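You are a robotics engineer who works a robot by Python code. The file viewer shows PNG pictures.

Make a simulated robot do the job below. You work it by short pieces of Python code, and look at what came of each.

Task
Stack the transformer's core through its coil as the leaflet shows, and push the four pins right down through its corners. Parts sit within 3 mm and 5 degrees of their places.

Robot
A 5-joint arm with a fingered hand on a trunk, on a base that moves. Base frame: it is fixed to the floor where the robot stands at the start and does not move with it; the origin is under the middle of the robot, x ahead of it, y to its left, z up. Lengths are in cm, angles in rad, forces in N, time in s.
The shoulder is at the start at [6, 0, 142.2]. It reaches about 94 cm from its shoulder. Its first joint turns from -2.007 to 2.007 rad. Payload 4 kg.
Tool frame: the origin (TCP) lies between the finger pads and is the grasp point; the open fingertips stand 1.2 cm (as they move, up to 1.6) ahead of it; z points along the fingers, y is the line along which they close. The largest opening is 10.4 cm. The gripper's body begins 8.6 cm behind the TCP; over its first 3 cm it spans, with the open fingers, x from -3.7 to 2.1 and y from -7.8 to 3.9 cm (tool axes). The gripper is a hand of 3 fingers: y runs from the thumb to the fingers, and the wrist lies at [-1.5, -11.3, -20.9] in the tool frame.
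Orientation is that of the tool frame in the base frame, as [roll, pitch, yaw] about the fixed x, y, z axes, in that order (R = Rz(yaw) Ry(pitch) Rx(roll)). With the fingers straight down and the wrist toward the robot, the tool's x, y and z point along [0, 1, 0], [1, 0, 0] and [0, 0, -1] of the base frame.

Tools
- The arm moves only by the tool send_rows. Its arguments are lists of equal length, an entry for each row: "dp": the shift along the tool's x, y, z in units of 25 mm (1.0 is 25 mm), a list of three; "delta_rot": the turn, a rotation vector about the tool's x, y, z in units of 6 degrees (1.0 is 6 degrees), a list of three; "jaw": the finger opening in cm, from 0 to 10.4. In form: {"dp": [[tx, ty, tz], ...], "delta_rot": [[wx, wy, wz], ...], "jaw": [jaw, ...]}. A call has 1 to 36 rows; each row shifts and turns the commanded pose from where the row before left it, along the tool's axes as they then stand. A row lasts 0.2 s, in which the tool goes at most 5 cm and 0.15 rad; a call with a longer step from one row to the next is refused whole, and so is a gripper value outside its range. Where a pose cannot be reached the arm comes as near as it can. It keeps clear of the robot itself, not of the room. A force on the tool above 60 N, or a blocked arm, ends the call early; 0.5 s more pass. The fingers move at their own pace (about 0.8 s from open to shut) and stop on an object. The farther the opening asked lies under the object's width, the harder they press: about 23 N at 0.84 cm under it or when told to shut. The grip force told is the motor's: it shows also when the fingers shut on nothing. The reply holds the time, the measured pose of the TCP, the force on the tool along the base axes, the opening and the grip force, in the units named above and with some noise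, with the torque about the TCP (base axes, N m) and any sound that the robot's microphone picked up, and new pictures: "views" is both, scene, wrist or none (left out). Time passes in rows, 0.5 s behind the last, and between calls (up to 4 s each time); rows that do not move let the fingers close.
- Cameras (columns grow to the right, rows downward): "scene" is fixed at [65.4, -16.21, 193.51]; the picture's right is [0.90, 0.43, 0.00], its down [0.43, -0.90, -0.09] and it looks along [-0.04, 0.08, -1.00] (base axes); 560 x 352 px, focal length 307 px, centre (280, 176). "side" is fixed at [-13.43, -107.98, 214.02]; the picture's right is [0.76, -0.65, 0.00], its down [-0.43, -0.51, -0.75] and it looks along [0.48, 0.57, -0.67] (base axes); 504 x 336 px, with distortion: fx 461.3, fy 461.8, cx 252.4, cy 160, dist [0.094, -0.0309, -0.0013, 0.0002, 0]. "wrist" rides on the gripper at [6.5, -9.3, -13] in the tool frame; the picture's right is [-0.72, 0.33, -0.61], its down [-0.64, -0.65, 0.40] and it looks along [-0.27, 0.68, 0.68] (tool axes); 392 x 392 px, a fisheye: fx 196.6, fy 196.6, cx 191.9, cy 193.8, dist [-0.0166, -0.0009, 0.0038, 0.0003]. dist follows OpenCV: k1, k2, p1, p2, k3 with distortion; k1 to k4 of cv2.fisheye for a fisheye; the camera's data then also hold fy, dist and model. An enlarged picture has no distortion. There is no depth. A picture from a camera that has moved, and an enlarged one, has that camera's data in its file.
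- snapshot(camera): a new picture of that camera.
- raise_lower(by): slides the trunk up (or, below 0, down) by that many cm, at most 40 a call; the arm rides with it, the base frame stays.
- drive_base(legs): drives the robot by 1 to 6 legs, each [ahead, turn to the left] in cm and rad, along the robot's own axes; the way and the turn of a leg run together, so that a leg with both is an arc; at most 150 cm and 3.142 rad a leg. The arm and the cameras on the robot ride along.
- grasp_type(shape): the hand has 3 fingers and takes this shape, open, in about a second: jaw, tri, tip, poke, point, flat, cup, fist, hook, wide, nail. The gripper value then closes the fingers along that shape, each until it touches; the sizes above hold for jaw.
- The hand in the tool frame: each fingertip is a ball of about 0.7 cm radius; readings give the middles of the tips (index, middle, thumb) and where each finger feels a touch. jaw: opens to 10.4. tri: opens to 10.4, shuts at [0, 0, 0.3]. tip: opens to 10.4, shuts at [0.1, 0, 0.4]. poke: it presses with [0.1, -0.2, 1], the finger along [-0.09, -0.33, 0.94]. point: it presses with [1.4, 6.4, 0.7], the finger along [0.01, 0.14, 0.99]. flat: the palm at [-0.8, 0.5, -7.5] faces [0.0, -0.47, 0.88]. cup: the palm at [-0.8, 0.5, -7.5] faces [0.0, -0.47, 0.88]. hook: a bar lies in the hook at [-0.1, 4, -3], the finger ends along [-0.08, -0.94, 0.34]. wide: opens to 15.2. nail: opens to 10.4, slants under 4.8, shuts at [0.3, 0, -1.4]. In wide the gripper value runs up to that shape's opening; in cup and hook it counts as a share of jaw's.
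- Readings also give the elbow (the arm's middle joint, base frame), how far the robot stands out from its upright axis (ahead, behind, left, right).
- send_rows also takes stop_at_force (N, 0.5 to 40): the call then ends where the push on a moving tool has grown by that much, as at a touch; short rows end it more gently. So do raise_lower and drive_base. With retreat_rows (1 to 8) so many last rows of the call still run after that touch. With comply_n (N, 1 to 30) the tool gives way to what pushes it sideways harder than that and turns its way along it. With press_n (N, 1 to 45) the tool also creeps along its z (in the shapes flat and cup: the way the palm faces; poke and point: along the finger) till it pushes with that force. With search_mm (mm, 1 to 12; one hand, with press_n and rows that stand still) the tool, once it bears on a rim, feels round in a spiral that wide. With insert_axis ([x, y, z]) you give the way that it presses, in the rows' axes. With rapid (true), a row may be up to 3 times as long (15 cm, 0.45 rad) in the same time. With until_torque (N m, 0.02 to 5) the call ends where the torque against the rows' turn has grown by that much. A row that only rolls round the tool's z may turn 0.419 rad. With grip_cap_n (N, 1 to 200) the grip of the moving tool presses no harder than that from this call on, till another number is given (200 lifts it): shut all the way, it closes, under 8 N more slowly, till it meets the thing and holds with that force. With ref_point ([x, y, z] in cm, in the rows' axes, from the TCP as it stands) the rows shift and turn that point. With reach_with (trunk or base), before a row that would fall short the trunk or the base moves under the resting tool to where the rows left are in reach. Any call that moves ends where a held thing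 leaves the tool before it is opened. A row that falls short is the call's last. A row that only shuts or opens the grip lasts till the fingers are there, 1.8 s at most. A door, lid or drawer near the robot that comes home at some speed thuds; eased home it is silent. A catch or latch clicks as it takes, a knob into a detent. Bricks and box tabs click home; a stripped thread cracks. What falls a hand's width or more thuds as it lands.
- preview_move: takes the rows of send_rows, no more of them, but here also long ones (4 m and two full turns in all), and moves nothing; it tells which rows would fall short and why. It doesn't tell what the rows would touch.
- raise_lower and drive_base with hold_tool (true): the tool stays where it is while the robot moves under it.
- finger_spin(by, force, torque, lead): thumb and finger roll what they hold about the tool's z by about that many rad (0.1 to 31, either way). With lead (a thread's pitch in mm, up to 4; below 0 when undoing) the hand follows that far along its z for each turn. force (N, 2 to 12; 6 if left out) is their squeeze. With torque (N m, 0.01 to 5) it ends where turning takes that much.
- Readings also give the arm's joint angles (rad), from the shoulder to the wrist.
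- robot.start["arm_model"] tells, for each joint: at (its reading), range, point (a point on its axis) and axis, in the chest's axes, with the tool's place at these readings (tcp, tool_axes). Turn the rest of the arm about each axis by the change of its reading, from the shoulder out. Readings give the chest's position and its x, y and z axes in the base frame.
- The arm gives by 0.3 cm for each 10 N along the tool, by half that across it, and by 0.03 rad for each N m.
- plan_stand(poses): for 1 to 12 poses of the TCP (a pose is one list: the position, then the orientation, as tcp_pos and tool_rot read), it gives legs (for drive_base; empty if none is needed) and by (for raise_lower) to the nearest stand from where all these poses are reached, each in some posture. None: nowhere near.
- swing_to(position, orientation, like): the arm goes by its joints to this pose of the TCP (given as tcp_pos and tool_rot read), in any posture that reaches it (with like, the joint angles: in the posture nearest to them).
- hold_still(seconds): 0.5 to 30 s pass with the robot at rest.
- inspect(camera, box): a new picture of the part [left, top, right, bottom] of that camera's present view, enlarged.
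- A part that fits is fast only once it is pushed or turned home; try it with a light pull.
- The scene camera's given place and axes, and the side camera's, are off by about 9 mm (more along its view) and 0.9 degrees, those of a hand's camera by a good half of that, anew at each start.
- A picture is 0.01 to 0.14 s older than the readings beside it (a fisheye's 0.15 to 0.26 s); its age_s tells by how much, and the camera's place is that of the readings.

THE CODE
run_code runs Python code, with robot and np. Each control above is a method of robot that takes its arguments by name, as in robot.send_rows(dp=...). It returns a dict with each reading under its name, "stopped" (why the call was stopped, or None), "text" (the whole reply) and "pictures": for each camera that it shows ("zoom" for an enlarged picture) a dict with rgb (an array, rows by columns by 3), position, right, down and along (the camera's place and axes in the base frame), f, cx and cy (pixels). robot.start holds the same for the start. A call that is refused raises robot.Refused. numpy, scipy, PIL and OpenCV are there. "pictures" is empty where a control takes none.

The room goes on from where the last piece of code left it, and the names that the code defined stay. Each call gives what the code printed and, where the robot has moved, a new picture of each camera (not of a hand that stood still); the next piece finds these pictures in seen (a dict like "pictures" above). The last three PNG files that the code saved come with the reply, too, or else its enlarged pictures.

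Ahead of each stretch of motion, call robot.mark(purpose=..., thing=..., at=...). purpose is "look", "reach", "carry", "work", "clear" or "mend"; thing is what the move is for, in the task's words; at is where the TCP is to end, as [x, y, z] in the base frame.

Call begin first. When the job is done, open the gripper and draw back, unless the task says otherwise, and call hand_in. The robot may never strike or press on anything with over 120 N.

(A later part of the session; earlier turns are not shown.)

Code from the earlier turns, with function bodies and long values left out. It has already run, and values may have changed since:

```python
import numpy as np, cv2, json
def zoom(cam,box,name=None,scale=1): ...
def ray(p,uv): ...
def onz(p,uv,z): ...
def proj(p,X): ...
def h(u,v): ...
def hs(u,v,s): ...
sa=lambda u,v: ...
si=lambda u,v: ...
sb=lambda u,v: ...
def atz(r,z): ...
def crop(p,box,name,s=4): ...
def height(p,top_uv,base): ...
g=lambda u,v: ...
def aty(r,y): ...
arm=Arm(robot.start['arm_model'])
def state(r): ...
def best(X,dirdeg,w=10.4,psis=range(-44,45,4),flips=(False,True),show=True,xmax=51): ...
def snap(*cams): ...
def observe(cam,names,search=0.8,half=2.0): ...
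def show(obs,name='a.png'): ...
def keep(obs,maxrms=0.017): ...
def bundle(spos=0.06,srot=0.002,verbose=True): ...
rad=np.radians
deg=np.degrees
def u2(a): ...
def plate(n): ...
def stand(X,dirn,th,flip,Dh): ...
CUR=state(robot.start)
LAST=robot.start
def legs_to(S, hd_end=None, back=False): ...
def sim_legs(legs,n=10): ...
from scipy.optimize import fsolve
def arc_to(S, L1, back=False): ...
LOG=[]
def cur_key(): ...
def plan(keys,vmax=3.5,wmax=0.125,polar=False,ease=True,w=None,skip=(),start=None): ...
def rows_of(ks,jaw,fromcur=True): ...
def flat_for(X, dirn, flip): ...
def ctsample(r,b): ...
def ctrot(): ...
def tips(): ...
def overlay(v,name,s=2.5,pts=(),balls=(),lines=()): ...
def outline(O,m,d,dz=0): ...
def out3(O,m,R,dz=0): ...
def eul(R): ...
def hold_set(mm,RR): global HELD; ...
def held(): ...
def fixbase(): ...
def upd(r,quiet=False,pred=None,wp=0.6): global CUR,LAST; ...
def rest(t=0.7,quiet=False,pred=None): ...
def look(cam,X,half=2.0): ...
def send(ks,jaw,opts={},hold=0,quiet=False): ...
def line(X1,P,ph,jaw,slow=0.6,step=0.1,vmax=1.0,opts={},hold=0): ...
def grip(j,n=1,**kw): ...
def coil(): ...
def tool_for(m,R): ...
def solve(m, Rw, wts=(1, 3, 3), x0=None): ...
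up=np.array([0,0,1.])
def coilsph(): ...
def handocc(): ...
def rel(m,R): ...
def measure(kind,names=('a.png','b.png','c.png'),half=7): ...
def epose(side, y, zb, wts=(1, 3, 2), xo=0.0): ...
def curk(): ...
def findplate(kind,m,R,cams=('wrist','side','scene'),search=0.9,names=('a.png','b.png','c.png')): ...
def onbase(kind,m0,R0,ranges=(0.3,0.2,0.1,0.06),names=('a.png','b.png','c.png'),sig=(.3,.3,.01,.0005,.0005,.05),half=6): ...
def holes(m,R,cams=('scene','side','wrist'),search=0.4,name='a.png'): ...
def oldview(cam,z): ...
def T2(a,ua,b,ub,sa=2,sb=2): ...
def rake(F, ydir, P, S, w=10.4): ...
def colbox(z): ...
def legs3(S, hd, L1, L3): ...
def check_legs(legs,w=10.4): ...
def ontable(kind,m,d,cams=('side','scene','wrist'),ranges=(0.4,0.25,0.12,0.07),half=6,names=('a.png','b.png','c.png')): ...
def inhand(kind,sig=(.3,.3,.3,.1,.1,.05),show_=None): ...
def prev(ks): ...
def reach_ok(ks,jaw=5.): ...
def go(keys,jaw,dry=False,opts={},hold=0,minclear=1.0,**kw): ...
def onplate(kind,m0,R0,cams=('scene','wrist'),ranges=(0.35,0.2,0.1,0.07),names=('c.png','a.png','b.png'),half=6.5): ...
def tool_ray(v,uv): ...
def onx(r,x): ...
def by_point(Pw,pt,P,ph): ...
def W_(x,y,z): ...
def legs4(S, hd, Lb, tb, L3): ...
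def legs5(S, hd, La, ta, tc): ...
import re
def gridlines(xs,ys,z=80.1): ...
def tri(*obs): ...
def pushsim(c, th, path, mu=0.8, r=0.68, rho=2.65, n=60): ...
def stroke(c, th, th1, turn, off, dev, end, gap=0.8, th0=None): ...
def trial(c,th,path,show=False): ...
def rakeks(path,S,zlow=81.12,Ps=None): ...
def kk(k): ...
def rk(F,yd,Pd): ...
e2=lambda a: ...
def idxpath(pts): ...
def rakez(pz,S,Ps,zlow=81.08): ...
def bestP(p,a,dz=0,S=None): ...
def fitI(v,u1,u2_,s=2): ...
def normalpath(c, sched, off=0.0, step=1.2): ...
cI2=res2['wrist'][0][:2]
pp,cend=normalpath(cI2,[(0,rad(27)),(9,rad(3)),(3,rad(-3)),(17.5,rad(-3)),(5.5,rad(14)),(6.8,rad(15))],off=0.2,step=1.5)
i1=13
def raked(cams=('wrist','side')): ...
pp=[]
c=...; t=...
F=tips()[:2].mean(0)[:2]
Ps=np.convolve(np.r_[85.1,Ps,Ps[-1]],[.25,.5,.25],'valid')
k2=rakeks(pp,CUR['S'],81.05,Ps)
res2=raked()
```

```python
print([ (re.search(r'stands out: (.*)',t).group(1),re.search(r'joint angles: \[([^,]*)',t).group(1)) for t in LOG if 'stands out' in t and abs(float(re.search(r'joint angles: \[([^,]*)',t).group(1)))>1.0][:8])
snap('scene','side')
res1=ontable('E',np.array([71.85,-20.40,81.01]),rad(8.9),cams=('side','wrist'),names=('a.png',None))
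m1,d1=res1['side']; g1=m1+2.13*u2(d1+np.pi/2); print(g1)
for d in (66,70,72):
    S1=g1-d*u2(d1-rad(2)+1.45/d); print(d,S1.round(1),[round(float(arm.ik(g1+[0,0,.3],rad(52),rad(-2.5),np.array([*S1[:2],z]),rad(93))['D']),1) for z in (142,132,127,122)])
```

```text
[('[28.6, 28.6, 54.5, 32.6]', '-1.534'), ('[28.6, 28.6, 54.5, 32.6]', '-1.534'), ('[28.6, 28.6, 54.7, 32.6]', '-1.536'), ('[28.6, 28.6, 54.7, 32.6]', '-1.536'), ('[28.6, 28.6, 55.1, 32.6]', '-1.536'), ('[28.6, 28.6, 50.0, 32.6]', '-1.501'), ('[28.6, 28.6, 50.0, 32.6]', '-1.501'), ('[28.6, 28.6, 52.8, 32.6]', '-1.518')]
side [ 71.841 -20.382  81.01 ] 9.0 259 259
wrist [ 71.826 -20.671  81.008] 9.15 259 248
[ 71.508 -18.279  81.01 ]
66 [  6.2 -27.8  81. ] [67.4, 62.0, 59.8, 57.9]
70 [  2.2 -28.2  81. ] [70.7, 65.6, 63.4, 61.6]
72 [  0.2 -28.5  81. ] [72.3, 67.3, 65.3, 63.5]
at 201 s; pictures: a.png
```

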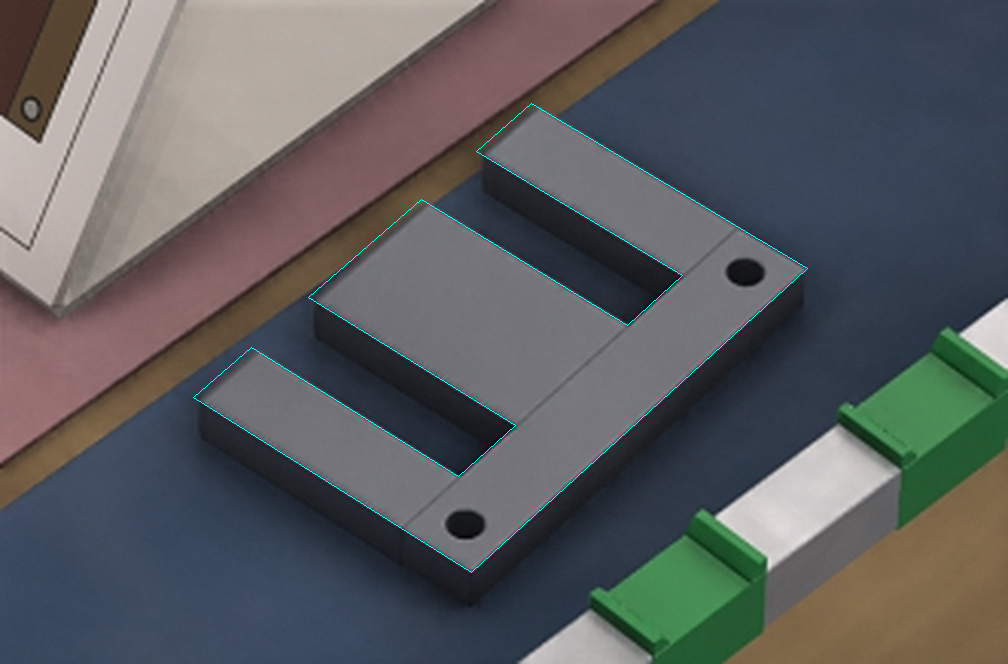

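```python
X0,P0,ph0=cur_key(); S=CUR['S']
Xe=S+57*u2(rad(-79)); Xe[2]=107
keys=[(X0+[-0.05,0.3,1.8],P0,ph0),((93,-22,91.5),rad(81),rad(-90)),((89,-40,100),rad(70),rad(-58)),((77,-62,105),rad(59),rad(-24)),(Xe,rad(52.5),rad(-2.5))]
ks=go(keys,10.4,dry=True,w=10.4,vmax=4.5,wmax=0.14,polar=True)
print([clear(k,10.4)[0] for k in ks])
S1=np.array([1.0,-28.4,S[2]]); hd1=rad(93)
def mk(x): return [[float(x[0]),0.],[float(x[1]),float(wrap(hd1-CUR['hd']))]]
def f(x):
    B,h=sim_legs(mk(x),60)[-1]; return (B+6*u2(h)-S1)[:2]
legs=mk(fsolve(f,[-30,-18])); print(legs)
q=CUR['q']; CUR['q']=ks[-1]['q']; print(check_legs(legs)); CUR['q']=q
```

```text
{'n': 25, 'ok': True, 'clear': (3.2, 'frame'), 'zmin': np.float64(84.9), 'Dmax': np.float64(54.9), 'q': array([ 1.48,  0.92,  0.  ,  1.85,  0.  , -0.29, -0.04])}
[3.2, 3.2, 3.9, 4.3, 4.5, 4.2, 3.9, 3.7, 3.7, 4.0, 4.5, 5.2, 6.1, 7.1, 8.4, 9.9, 11.7, 10.8, 11.0, 12.7, 15.5, 18.8, 19.4, 19.8, 20.3, 20.5]
[[-30.92503671485449, 0.0], [-18.326585384863417, 1.5457784059472663]]
{'arm': (16.3, 'leaflet'), 'shelf': 35.4, 'col': 7.3, 'leg': 20.2, 'S': array([  0.99, -28.41, 142.12]), 'hd': 93.0, 'tcp': array([ 57.2, -18.9, 107. ])}
at 201 s; pictures: scene, wrist, side
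```

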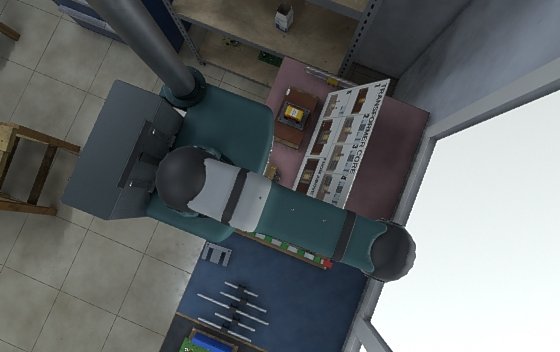

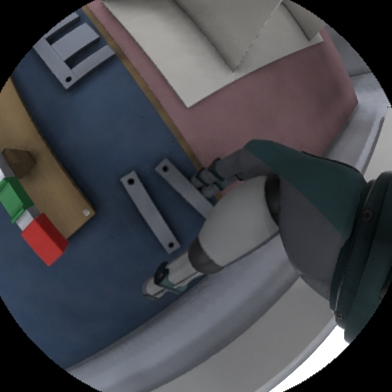

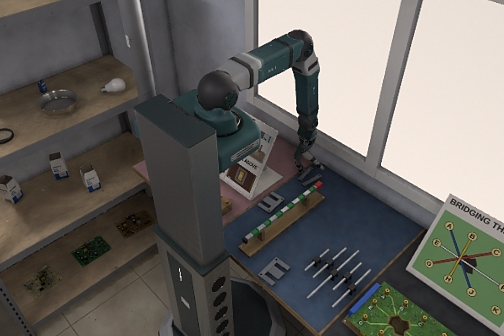

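```python
robot.mark(purpose='clear',thing='I plate for layer 3',at=[float(x) for x in Xe])
r=send(ks,10.4)
legs=mk(fsolve(f,[-30,-18]))
robot.mark(purpose='reach',thing='E plate for layer 2',at=[float(g1[0]),float(g1[1]),81.4])
r=upd(robot.drive_base(legs=legs))
assert not r['stopped']
r=upd(robot.raise_lower(by=-15))
res1=ontable('E',m1,d1,cams=('wrist','side'),names=('a.png',None))
```

```text
t 206.2 X [ 59.94 -75.07 107.02] A,P,ph [-80.36  52.56  -2.43] F [0.6, -0.5, -0.2] open 10.19 grip 0.0 S [ 49.  -19.1 142.1] hd 4.4 stop None
   miss [ 0.05 -0.09  0.1 ] [ 0.06 -0.03 -0.04]
t 212.2 X [ 57.86 -18.42 107.09] A,P,ph [ 8.41 52.68 -2.48] F [-0.2, -0.3, 0.3] open 10.19 grip 0.0 S [  1.6 -28.1 142.2] hd 93.2 stop None
t 214.3 X [ 57.89 -18.42  92.15] A,P,ph [ 8.44 52.69 -2.5 ] F [0.4, 0.4, -0.4] open 10.19 grip 0.2 S [  1.6 -28.1 127.2] hd 93.2 stop None
wrist [ 71.759 -20.035  81.009] 8.84 50 46
side [ 71.84 -20.38  81.01] 9.0 259 259
at 214 s; pictures: scene, wrist, side, a.png
```

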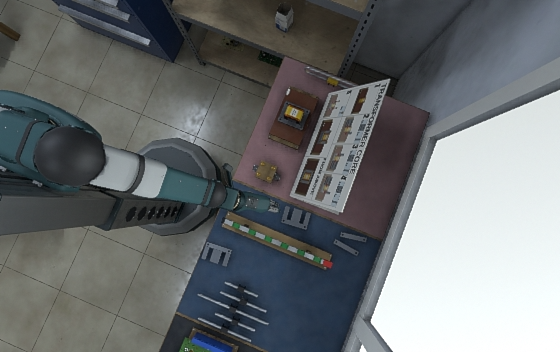

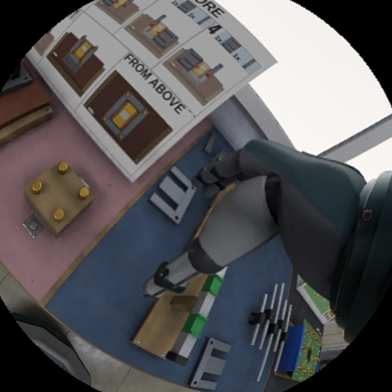

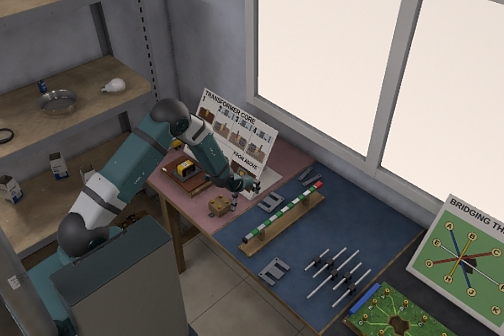

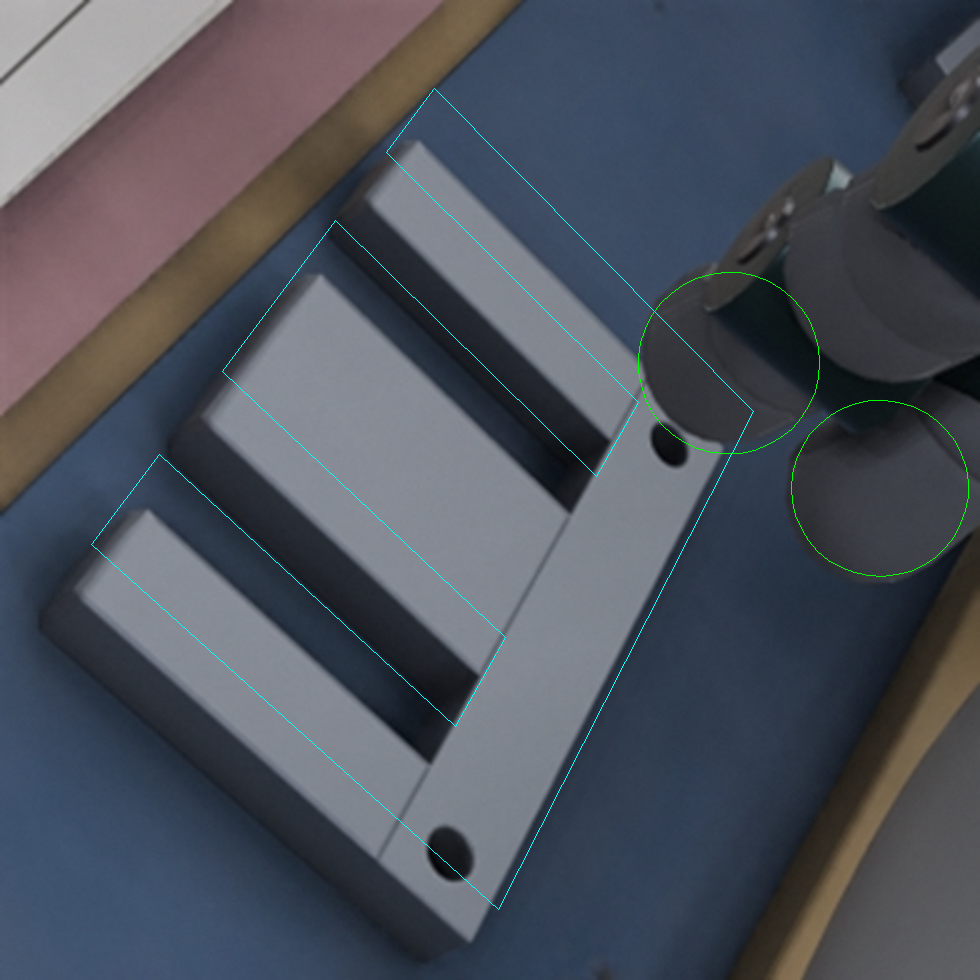

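```python
vw=look('wrist',g1,6)
for u in ((448,853),(669,444)): print(vw.onz(np.array(u)/2.5-.5,81.01).round(2))
print(m1-4*u2(d1),m1+4*u2(d1))
vs=look('side',CUR['X'],9); overlay(vs,'b.png',2,balls=tips()); vc=look('scene',CUR['X'],9); overlay(vc,'c.png',2,balls=tips())
print(LAST['text'])
```

```text
[ 67.17 -20.89  81.01]
[ 74.79 -19.74  81.01]
[ 67.891 -21.008  81.01 ] [ 75.792 -19.757  81.01 ]
time: 214.3
tcp_pos: [57.87, -18.53, 92.31]
tool_rot: [3.136, 0.026, 1.752]
wrist_force: [0.4, 0.4, -0.4]
wrist_torque: [0.0, -0.07, 0.02]
opening: 10.19
grasp_force: 0.2
shape: jaw
fingertips: [[0.56, 5.76, 0.35], [-1.09, 5.93, 0.37], [-0.01, -6.01, 0.14]]
joint angles: [1.48, 0.922, 0.0, 1.848, 0.0, -0.279, -0.044]
elbow: [30.34, -23.89, 144.9]
trunk travel left (down, up): [-78.5, 20.5]
robot x, y, heading: [1.81, -33.75, 1.628]
stands out: [28.6, 28.6, 32.6, 64.5]
chest position: [1.92, -34.12, 127.23]
chest axes: [[-0.0566, 0.9984, 0.0], [-0.9984, -0.0566, 0.0], [0.0, 0.0, 1.0]]
at 214 s; pictures: b.png, c.png
```

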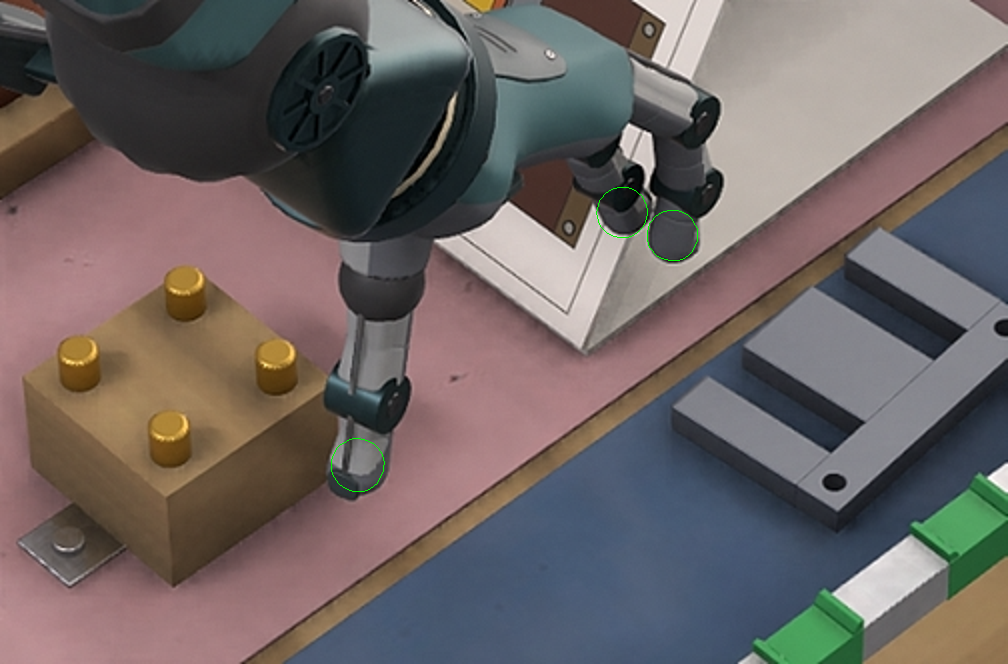

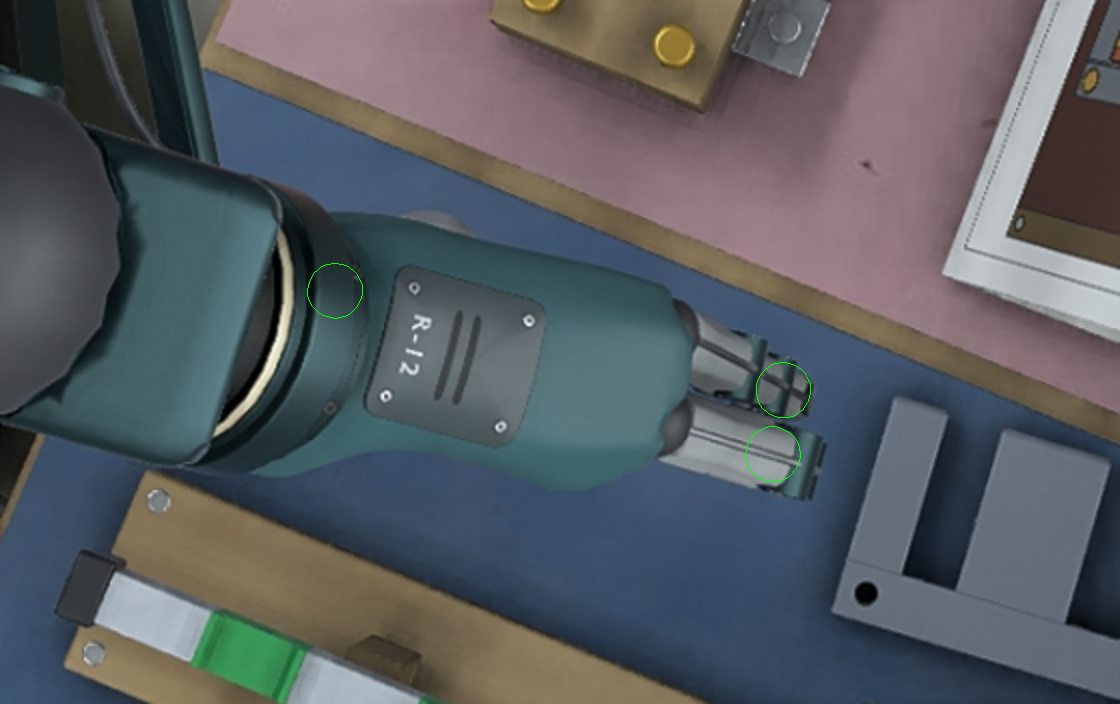

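```python
def grasp_pose(g,dirn,xoff=0.0,yoff=-0.1,dP=-0.9):
    P,ph,th=flat_for(g,dirn,False); P+=rad(dP); X=g-yoff*u2(dirn)-xoff*u2(dirn+np.pi/2); return X,P,ph,th
G,P,ph,th=grasp_pose(g1,d1,xoff=0.0); G[2]=81.25; print(G,deg([P,ph,th]))
keys=[(G+[-5.5,-0.5,6.5],P,ph),(G+[-0.6,0,3.0],P,ph),(G+[0,0,1.6],P,ph)]
r=go(keys,10.4,vmax=3,w=10.4)
r=rest(0.5,quiet=True)
print(LAST['fingertips'],tips().round(2))
res1=ontable('E',m1,d1,cams=('wrist','side','scene'),names=('a.png','b.png',None))
```

```text
[ 71.607 -18.263  81.25 ] [52.071 -2.603 -1.563]
{'n': 7, 'ok': True, 'clear': (4.3, 'leaflet'), 'zmin': np.float64(82.85), 'Dmax': np.float64(63.6), 'q': array([ 1.51,  1.41,  0.  ,  1.06,  0.  ,  0.01, -0.05])}
t 216.1 X [ 71.6  -18.28  82.85] A,P,ph [ 6.92 52.07 -2.56] F [-0.2, 0.4, -0.2] open 10.19 grip 0.0 S [  1.6 -28.2 127.4] hd 93.2 stop None
   miss [-0.04 -0.1  -0.02] [ 0.03  0.   -0.04]
[[0.56, 5.76, 0.35], [-1.09, 5.93, 0.37], [-0.01, -6.01, 0.14]] [[ 77.19 -16.88  82.59]
 [ 77.61 -18.48  82.62]
 [ 65.64 -19.26  82.62]]
wrist [ 71.857 -20.327  81.006] 9.18 213 193
side [ 71.84  -20.382  81.01 ] 8.99 244 238
scene [ 71.813 -20.424  81.01 ] 8.73 112 75
at 217 s; pictures: scene, wrist, side, a.png, b.png
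```

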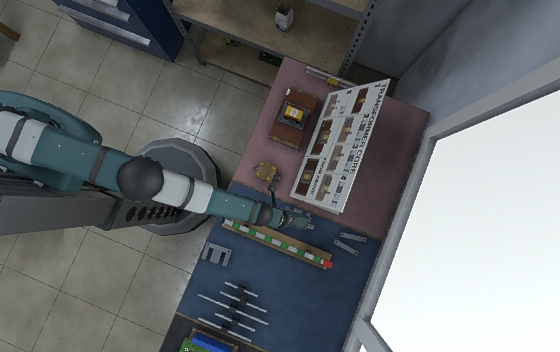

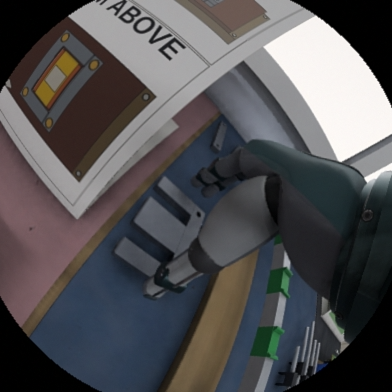

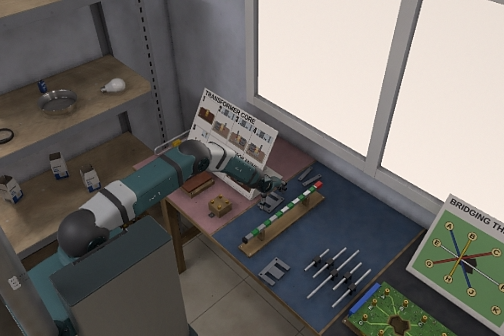

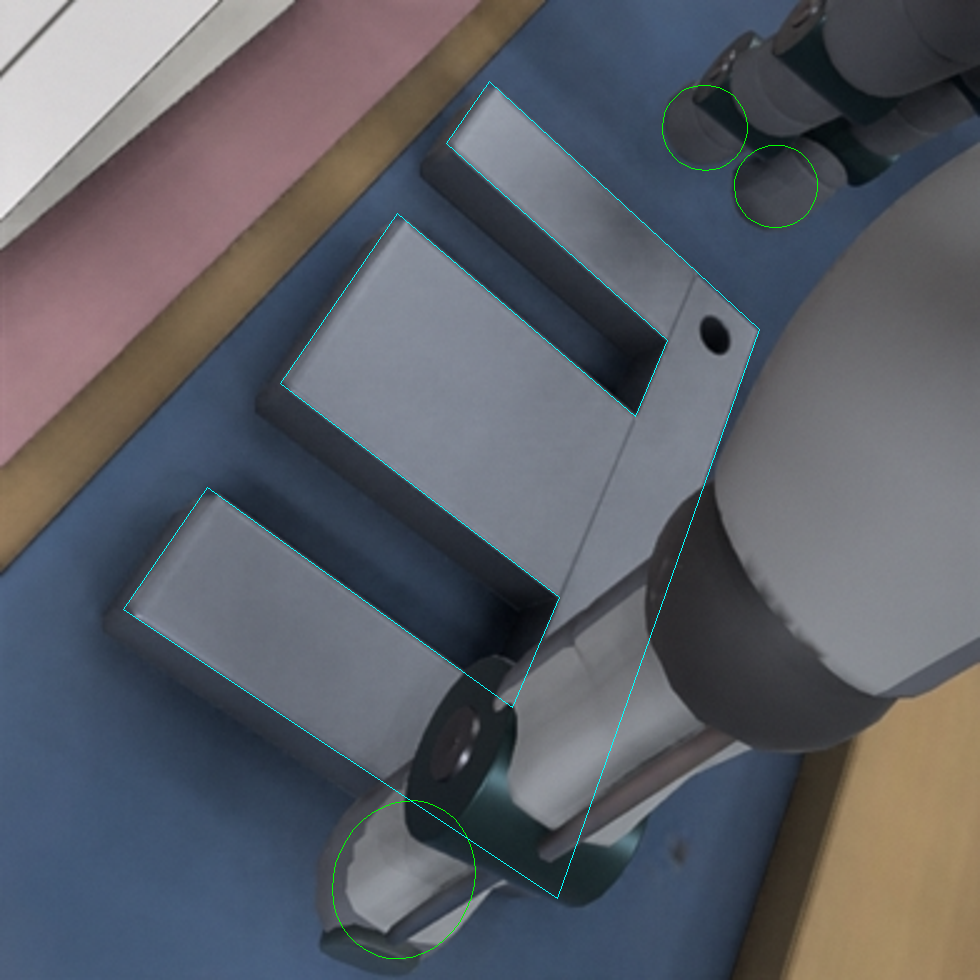

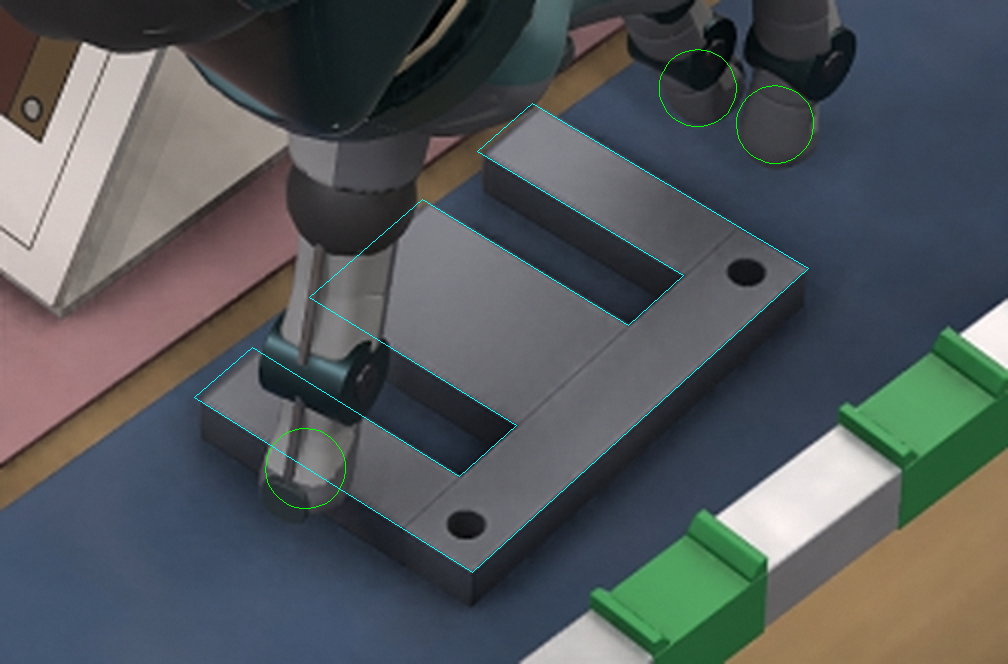

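```python
mw,dw=res1['wrist']; gw=mw+2.13*u2(dw+np.pi/2)
G2=grasp_pose((gw+g1)/2,d1)[0]; G2[2]=81.0
r=line(G2,P,ph,10.4,slow=0.7,opts=dict(stop_at_force=3))
print(LAST['fingertips'],tips().round(2))
```

```text
t 219.4 X [ 71.68 -18.25  81.2 ] A,P,ph [ 6.98 52.06 -2.6 ] F [-0.5, -0.1, 0.4] open 10.2 grip 0.1 S [  1.6 -28.2 127.4] hd 93.2 stop stopped in row 10: the force on the tool changed by as much as was asked; the commanded pose now lies on the row's line, as far along as the tool got
    {'touch': [None, [-0.7, 6.18, 1.1], None]}
   miss [ 0.07 -0.01  0.2 ] [ 0.   -0.01 -0.02]
[[0.56, 5.76, 0.35], [-1.09, 5.93, 0.37], [-0.01, -6.01, 0.14]] [[ 77.29 -16.8   80.93]
 [ 77.71 -18.4   80.95]
 [ 65.75 -19.21  80.96]]
at 219 s; pictures: scene, wrist, side
```

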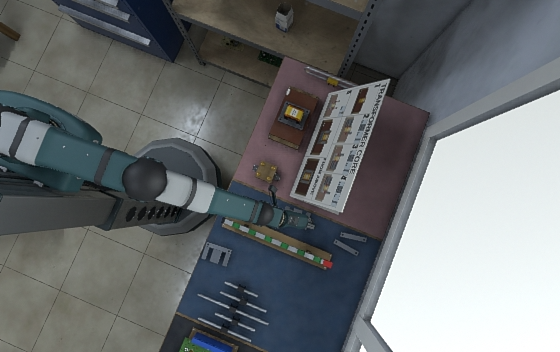

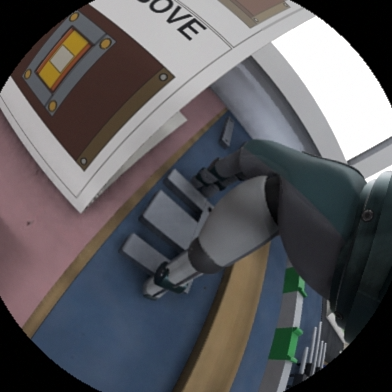

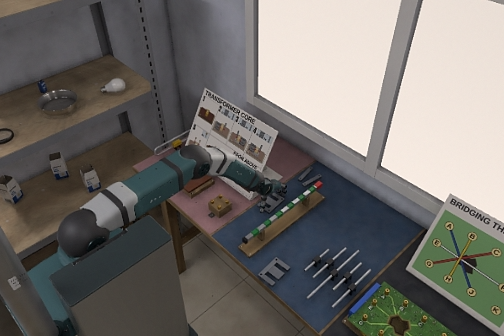

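```python
r=upd(robot.send_rows(dp=[[0,0,0]]*5,delta_rot=[[0,0,0]]*5,jaw=[10.4,10.4,10.4,8.3,8.3],press_n=2,grip_cap_n=18))
print(LAST['fingertips'],tips().round(2))
res1=ontable('E',m1,d1,cams=('wrist','side'),names=('a.png','b.png'))
```

```text
t 220.9 X [ 71.67 -18.28  81.19] A,P,ph [ 6.97 51.93 -2.65] F [1.5, 0.6, 4.0] open 9.28 grip 2.9 S [  1.6 -28.2 127.4] hd 93.2 stop None
    {'mean force': [0.27, 0.11, 2.12], 'touch': [[0.52, 4.67, 0.09], [-0.86, 5.26, 0.89], [0.02, -5.16, 0.33]]}
[[0.67, 5.43, 0.44], [-1.07, 5.3, 0.37], [0.03, -5.59, 0.18]] [[ 76.94 -16.77  80.83]
 [ 77.08 -18.51  80.95]
 [ 66.15 -19.14  80.91]]
wrist [ 71.995 -20.38   81.012] 9.06 194 168
side [ 71.883 -20.369  81.01 ] 9.1 232 226
at 221 s; pictures: scene, wrist, side, a.png, b.png
```

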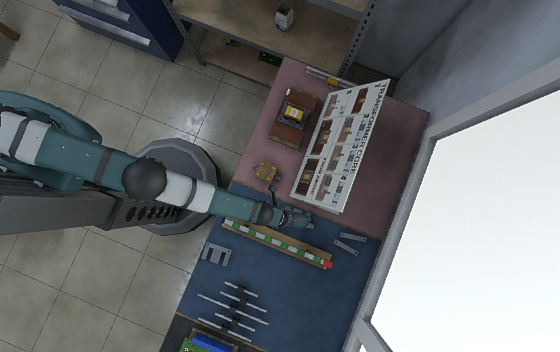

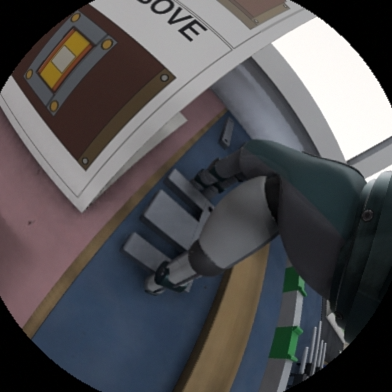

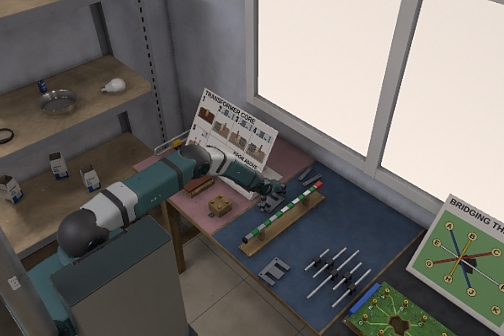

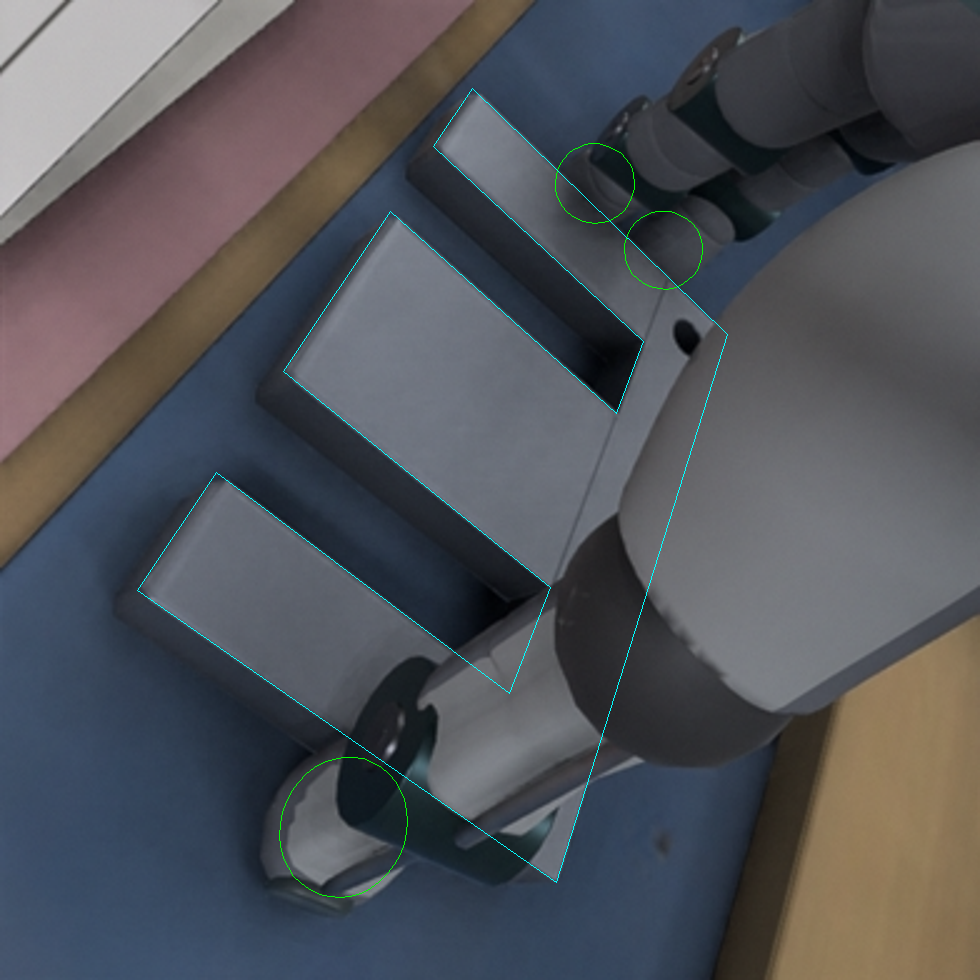

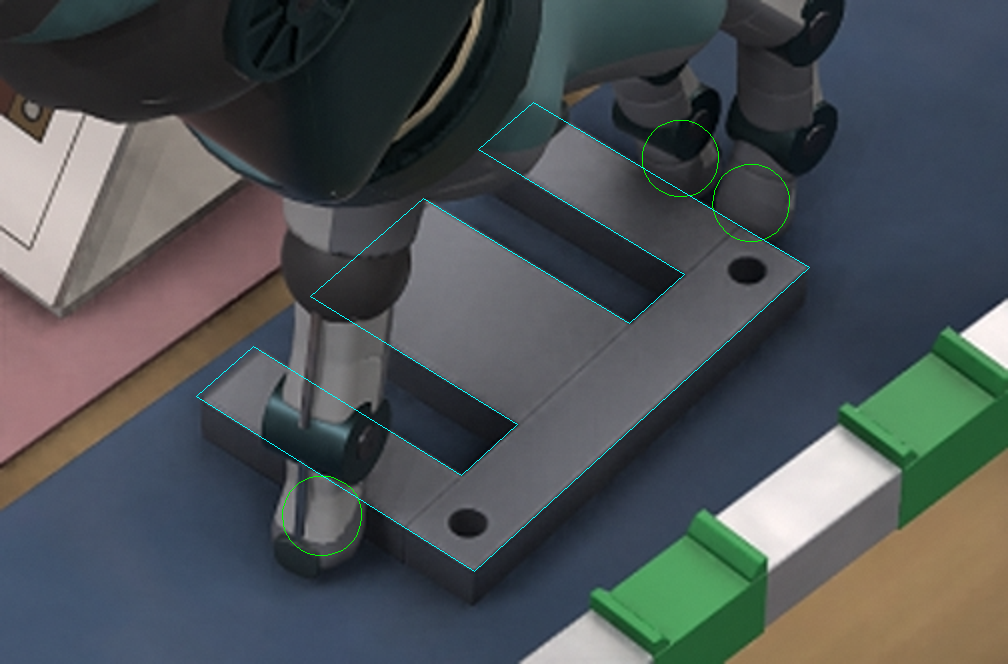

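```python
r=grip(8.3,2)
print(LAST['fingertips'])
res1=ontable('E',m1,d1,cams=('wrist',),names=(None,)); hold_set(res1['wrist'][0],Rz(res1['wrist'][1])); print(HELD[0].round(3))
assert r['grasp_force']>14
robot.mark(purpose='carry',thing='E plate for layer 2',at=[float(x) for x in W_(0,-1.1,2.3)])
X0,P0,ph0=cur_key()
r=send([curk()]+[arm.ik(X0+up*z,P0,ph0,CUR['S'],CUR['hd']) for z in (0.1,0.3,0.6,0.9)],8.3)
a,b=inhand('E')
r=rest(1.5)
a,b=inhand('E',show_='a.png')
```

```text
t 221.6 X [ 71.6  -18.26  81.2 ] A,P,ph [ 6.96 51.99 -2.65] F [-0.2, -0.3, 4.0] open 9.25 grip 18.1 S [  1.6 -28.2 127.3] hd 93.2 stop None
    {'mean force': [-0.06, 0.02, 3.51], 'touch': [[0.59, 4.78, 0.12], [-1.08, 4.9, 0.44], [0.04, -4.82, -0.03]]}
[[0.62, 5.32, 0.4], [-1.07, 5.3, 0.37], [0.1, -5.24, 0.28]]
wrist [ 71.979 -20.362  81.013] 9.05 185 165
[-2.133  0.034  0.249]
t 223.0 X [ 71.61 -18.24  82.04] A,P,ph [ 7.   52.02 -2.64] F [0.1, -0.3, -3.6] open 9.14 grip 18.4 S [  1.6 -28.1 127.4] hd 93.2 stop None
    {'touch': [[0.71, 4.78, 0.06], [-1.16, 4.79, 0.37], [0.06, -4.76, -0.02]]}
   miss [ 0.01  0.09 -0.3 ] [ 0.    0.04 -0.01]
in tool [-2.14   0.085  0.37 ] [ 0.94 -0.52  9.34] [ 1.   -0.4   0.27] 169 tips [[0.6, 5.27, 0.39], [-1.07, 5.3, 0.37], [0.1, -5.24, 0.28]]
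t 224.5 X [ 71.61 -18.23  82.  ] A,P,ph [ 7.03 52.06 -2.61] F [-0.3, 0.2, -3.9] open 9.13 grip 18.0 S [  1.6 -28.1 127.4] hd 93.2 stop None
    {'mean force': [0.12, 0.05, -3.56], 'touch': [[0.71, 4.82, 0.2], [-1.11, 4.78, 0.37], [-0.01, -4.82, 0.02]]}
in tool [-2.146  0.074  0.354] [ 0.61 -0.48  9.32] [ 0.67 -0.46  0.23] 171 tips [[0.6, 5.27, 0.39], [-1.07, 5.3, 0.37], [0.1, -5.24, 0.28]]
at 224 s; pictures: scene, wrist, side, a.png
```

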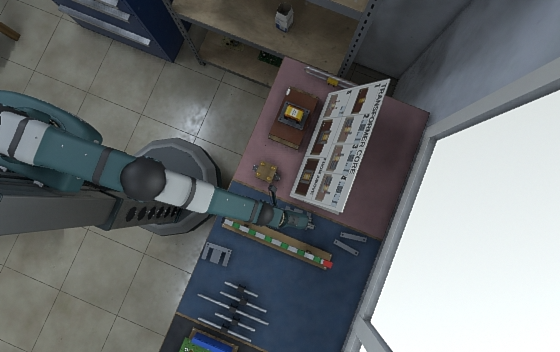

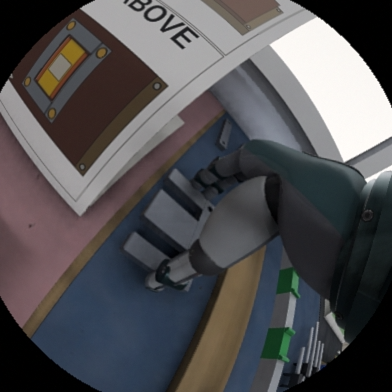

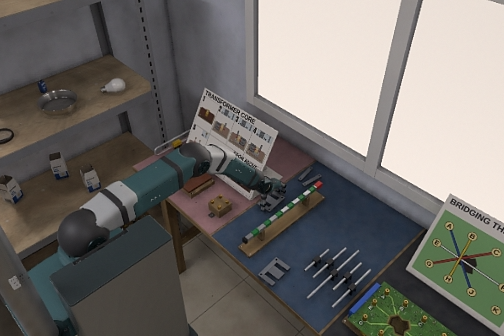

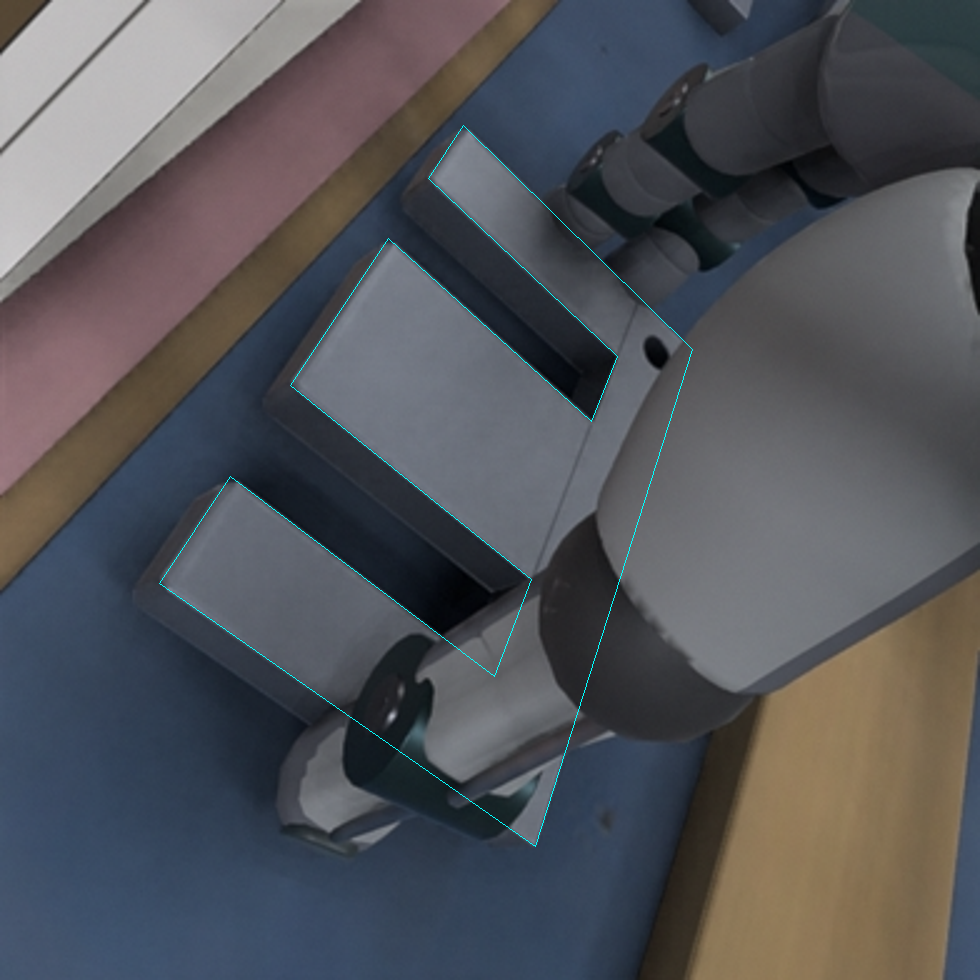

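```python
hold_set(a,b)
def plan_drive(Sg,Xg,A0=None,hd1=None):
    # two arcs that bring the shoulder to Sg and turn the base so that the TCP bears toward Xg
    d0=CUR['X']-CUR['S']; b0=np.arctan2(d0[1],d0[0]) if A0 is None else A0; d1_=np.array(Xg)[:2]-np.array(Sg)[:2]
    turn=wrap(np.arctan2(d1_[1],d1_[0])-b0) if hd1 is None else wrap(hd1-CUR['hd'])
    mk=lambda x:[[float(x[0]/2),float(turn/2+x[1])],[float(x[0]/2),float(turn/2-x[1])]]
    def f(x):
        B,h=sim_legs(mk(x),40)[-1]; return (B+6*u2(h))[:2]-np.array(Sg)[:2]
    v=np.array(Sg)[:2]-CUR['S'][:2]
    return mk(fsolve(f,[np.linalg.norm(v)*np.sign(v@u2(CUR['hd'])[:2]),0.])),np.linalg.norm(d1_)
def tcp_path(legs,q=None):
    q=CUR['q'] if q is None else q
    return np.array([arm.fk(q,B+6*u2(h),h)[0] for B,h in sim_legs(legs,5)])
X0,P0,ph0=cur_key(); b0=np.arctan2(*(X0-CUR['S'])[1::-1])
Sg=np.array([2.0,11.0]); Xg=W_(0,-8.6,4.6)
legs,r0=plan_drive(Sg,Xg); print(legs,r0)
Xr=CUR['S']+r0*u2(b0); Xr[2]=87.6
keys=[(X0+[-3,-0.5,1.2],P0,ph0),((Xr+X0)/2+[0,0,-0.3],P0,ph0),(Xr,P0,ph0)]
ks=go(keys,8.3,dry=True,vmax=1.8,w=9.6)
q=CUR['q']; CUR['q']=ks[-1]['q']; print(check_legs(legs,9.6)); print(tcp_path(legs).round(1)); CUR['q']=q
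```

```text
[[19.63507423558635, 0.04438469548657911], [19.63507423558635, -0.26500902148918215]] 53.292954938667805
{'n': 12, 'ok': True, 'clear': (4.2, 'leaflet'), 'zmin': np.float64(82.0), 'Dmax': np.float64(64.0), 'q': array([ 1.51,  1.01,  0.  ,  1.93,  0.  , -0.46, -0.05])}
{'arm': (2.7, 'pins'), 'shelf': 8.6, 'col': 28.8, 'leg': 24.3, 'S': array([  2.  ,  11.  , 127.45]), 'hd': 80.6, 'tcp': array([55.1,  6.7, 87.6])}
[[ 54.  -16.3  87.6]
 [ 53.6 -11.9  87.6]
 [ 53.2  -7.5  87.6]
 [ 52.7  -3.1  87.6]
 [ 52.2   1.2  87.6]
 [ 52.7   2.4  87.6]
 [ 53.2   3.5  87.6]
 [ 53.8   4.6  87.6]
 [ 54.4   5.7  87.6]
 [ 55.1   6.7  87.6]]
at 224 s; pictures: scene, wrist, side
```

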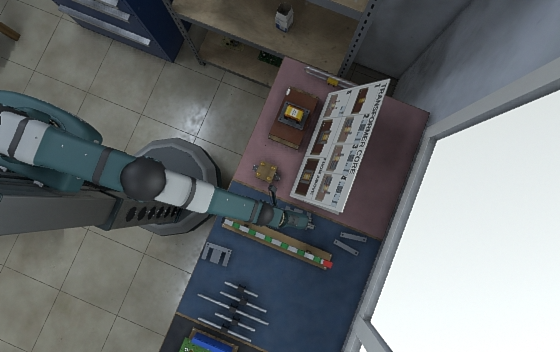

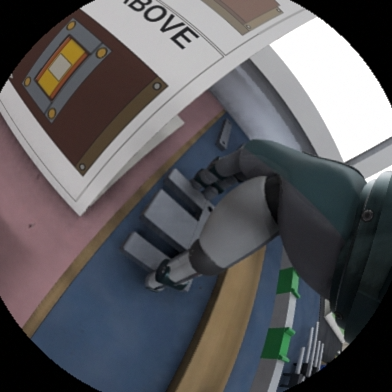

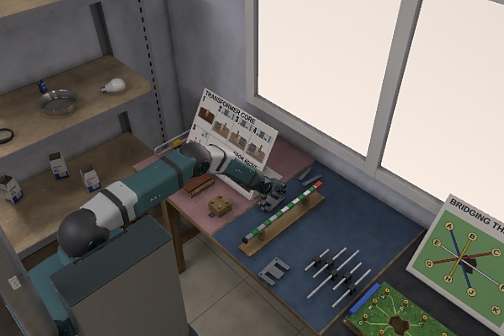

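```python
r=send(ks,8.3)
a,b=inhand('E')
assert r['grasp_force']>15 and abs((CUR['R'].T@(a-CUR['X']))[2]-HELD[0][2])<0.12
legs,r0=plan_drive(Sg,Xg)
r=upd(robot.drive_base(legs=legs))
r=rest(0.5)
w_,f_=measure('E')
```

```text
t 227.2 X [ 54.41 -20.63  87.59] A,P,ph [ 6.6  52.06 -2.63] F [0.0, 0.4, -3.2] open 9.13 grip 18.0 S [  1.6 -28.1 127.4] hd 93.2 stop None
    {'touch': [[0.71, 4.78, 0.19], [-1.16, 4.7, 0.32], [-0.04, -4.75, 0.05]]}
   miss [ 0.11  0.11 -0.06] [-0.01 -0.01  0.07]
in tool [-2.139  0.066  0.366] [ 0.16 -0.64  8.92] [-0.41 -0.22  0.01] 172 tips [[0.67, 5.12, 0.45], [-1.07, 5.3, 0.37], [0.1, -5.24, 0.28]]
t 230.0 X [55.02  6.98 87.67] A,P,ph [-5.48 52.18 -2.4 ] F [0.4, 0.1, -3.7] open 9.1 grip 17.9 S [  1.8  10.8 127.4] hd 81.0 stop None
    {'touch': [[0.76, 4.84, 0.25], [-1.11, 4.76, 0.39], [0.12, -4.82, 0.1]]}
t 230.5 X [55.    7.01 87.65] A,P,ph [-5.51 52.18 -2.45] F [1.3, -0.2, -4.3] open 9.1 grip 18.1 S [  1.7  11.  127.4] hd 80.9 stop None
    {'mean force': [-0.16, 0.02, -3.71], 'touch': [[0.69, 4.83, 0.33], [-1.11, 4.8, 0.4], [0.07, -4.86, 0.11]]}
wrist (array([ -0.284, -10.441,   4.306]), array([ 0.65, -0.56, -6.56])) {'dx': array([-0.008, -0.016, -0.046]), 'drot': array([-0.08, -0.18,  0.04]), 'n': 186, 'ins': array([-0.003, -0.007]), 'inl': 166, 'sd': array([0.03, 0.04, 0.05, 0.35, 0.25, 0.21])}
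fixed (array([ -0.297, -10.361,   4.287]), array([ 0.63, -0.08, -6.85])) {'dx': array([-0.017,  0.08 , -0.018]), 'drot': array([ 0.  ,  0.48, -0.29]), 'n': 355, 'ins': array([ 0.004, -0.005]), 'inl': 338, 'sd': array([0.  , 0.  , 0.01, 0.14, 0.08, 0.06])}
at 231 s; pictures: scene, wrist, side, a.png, b.png, c.png
```

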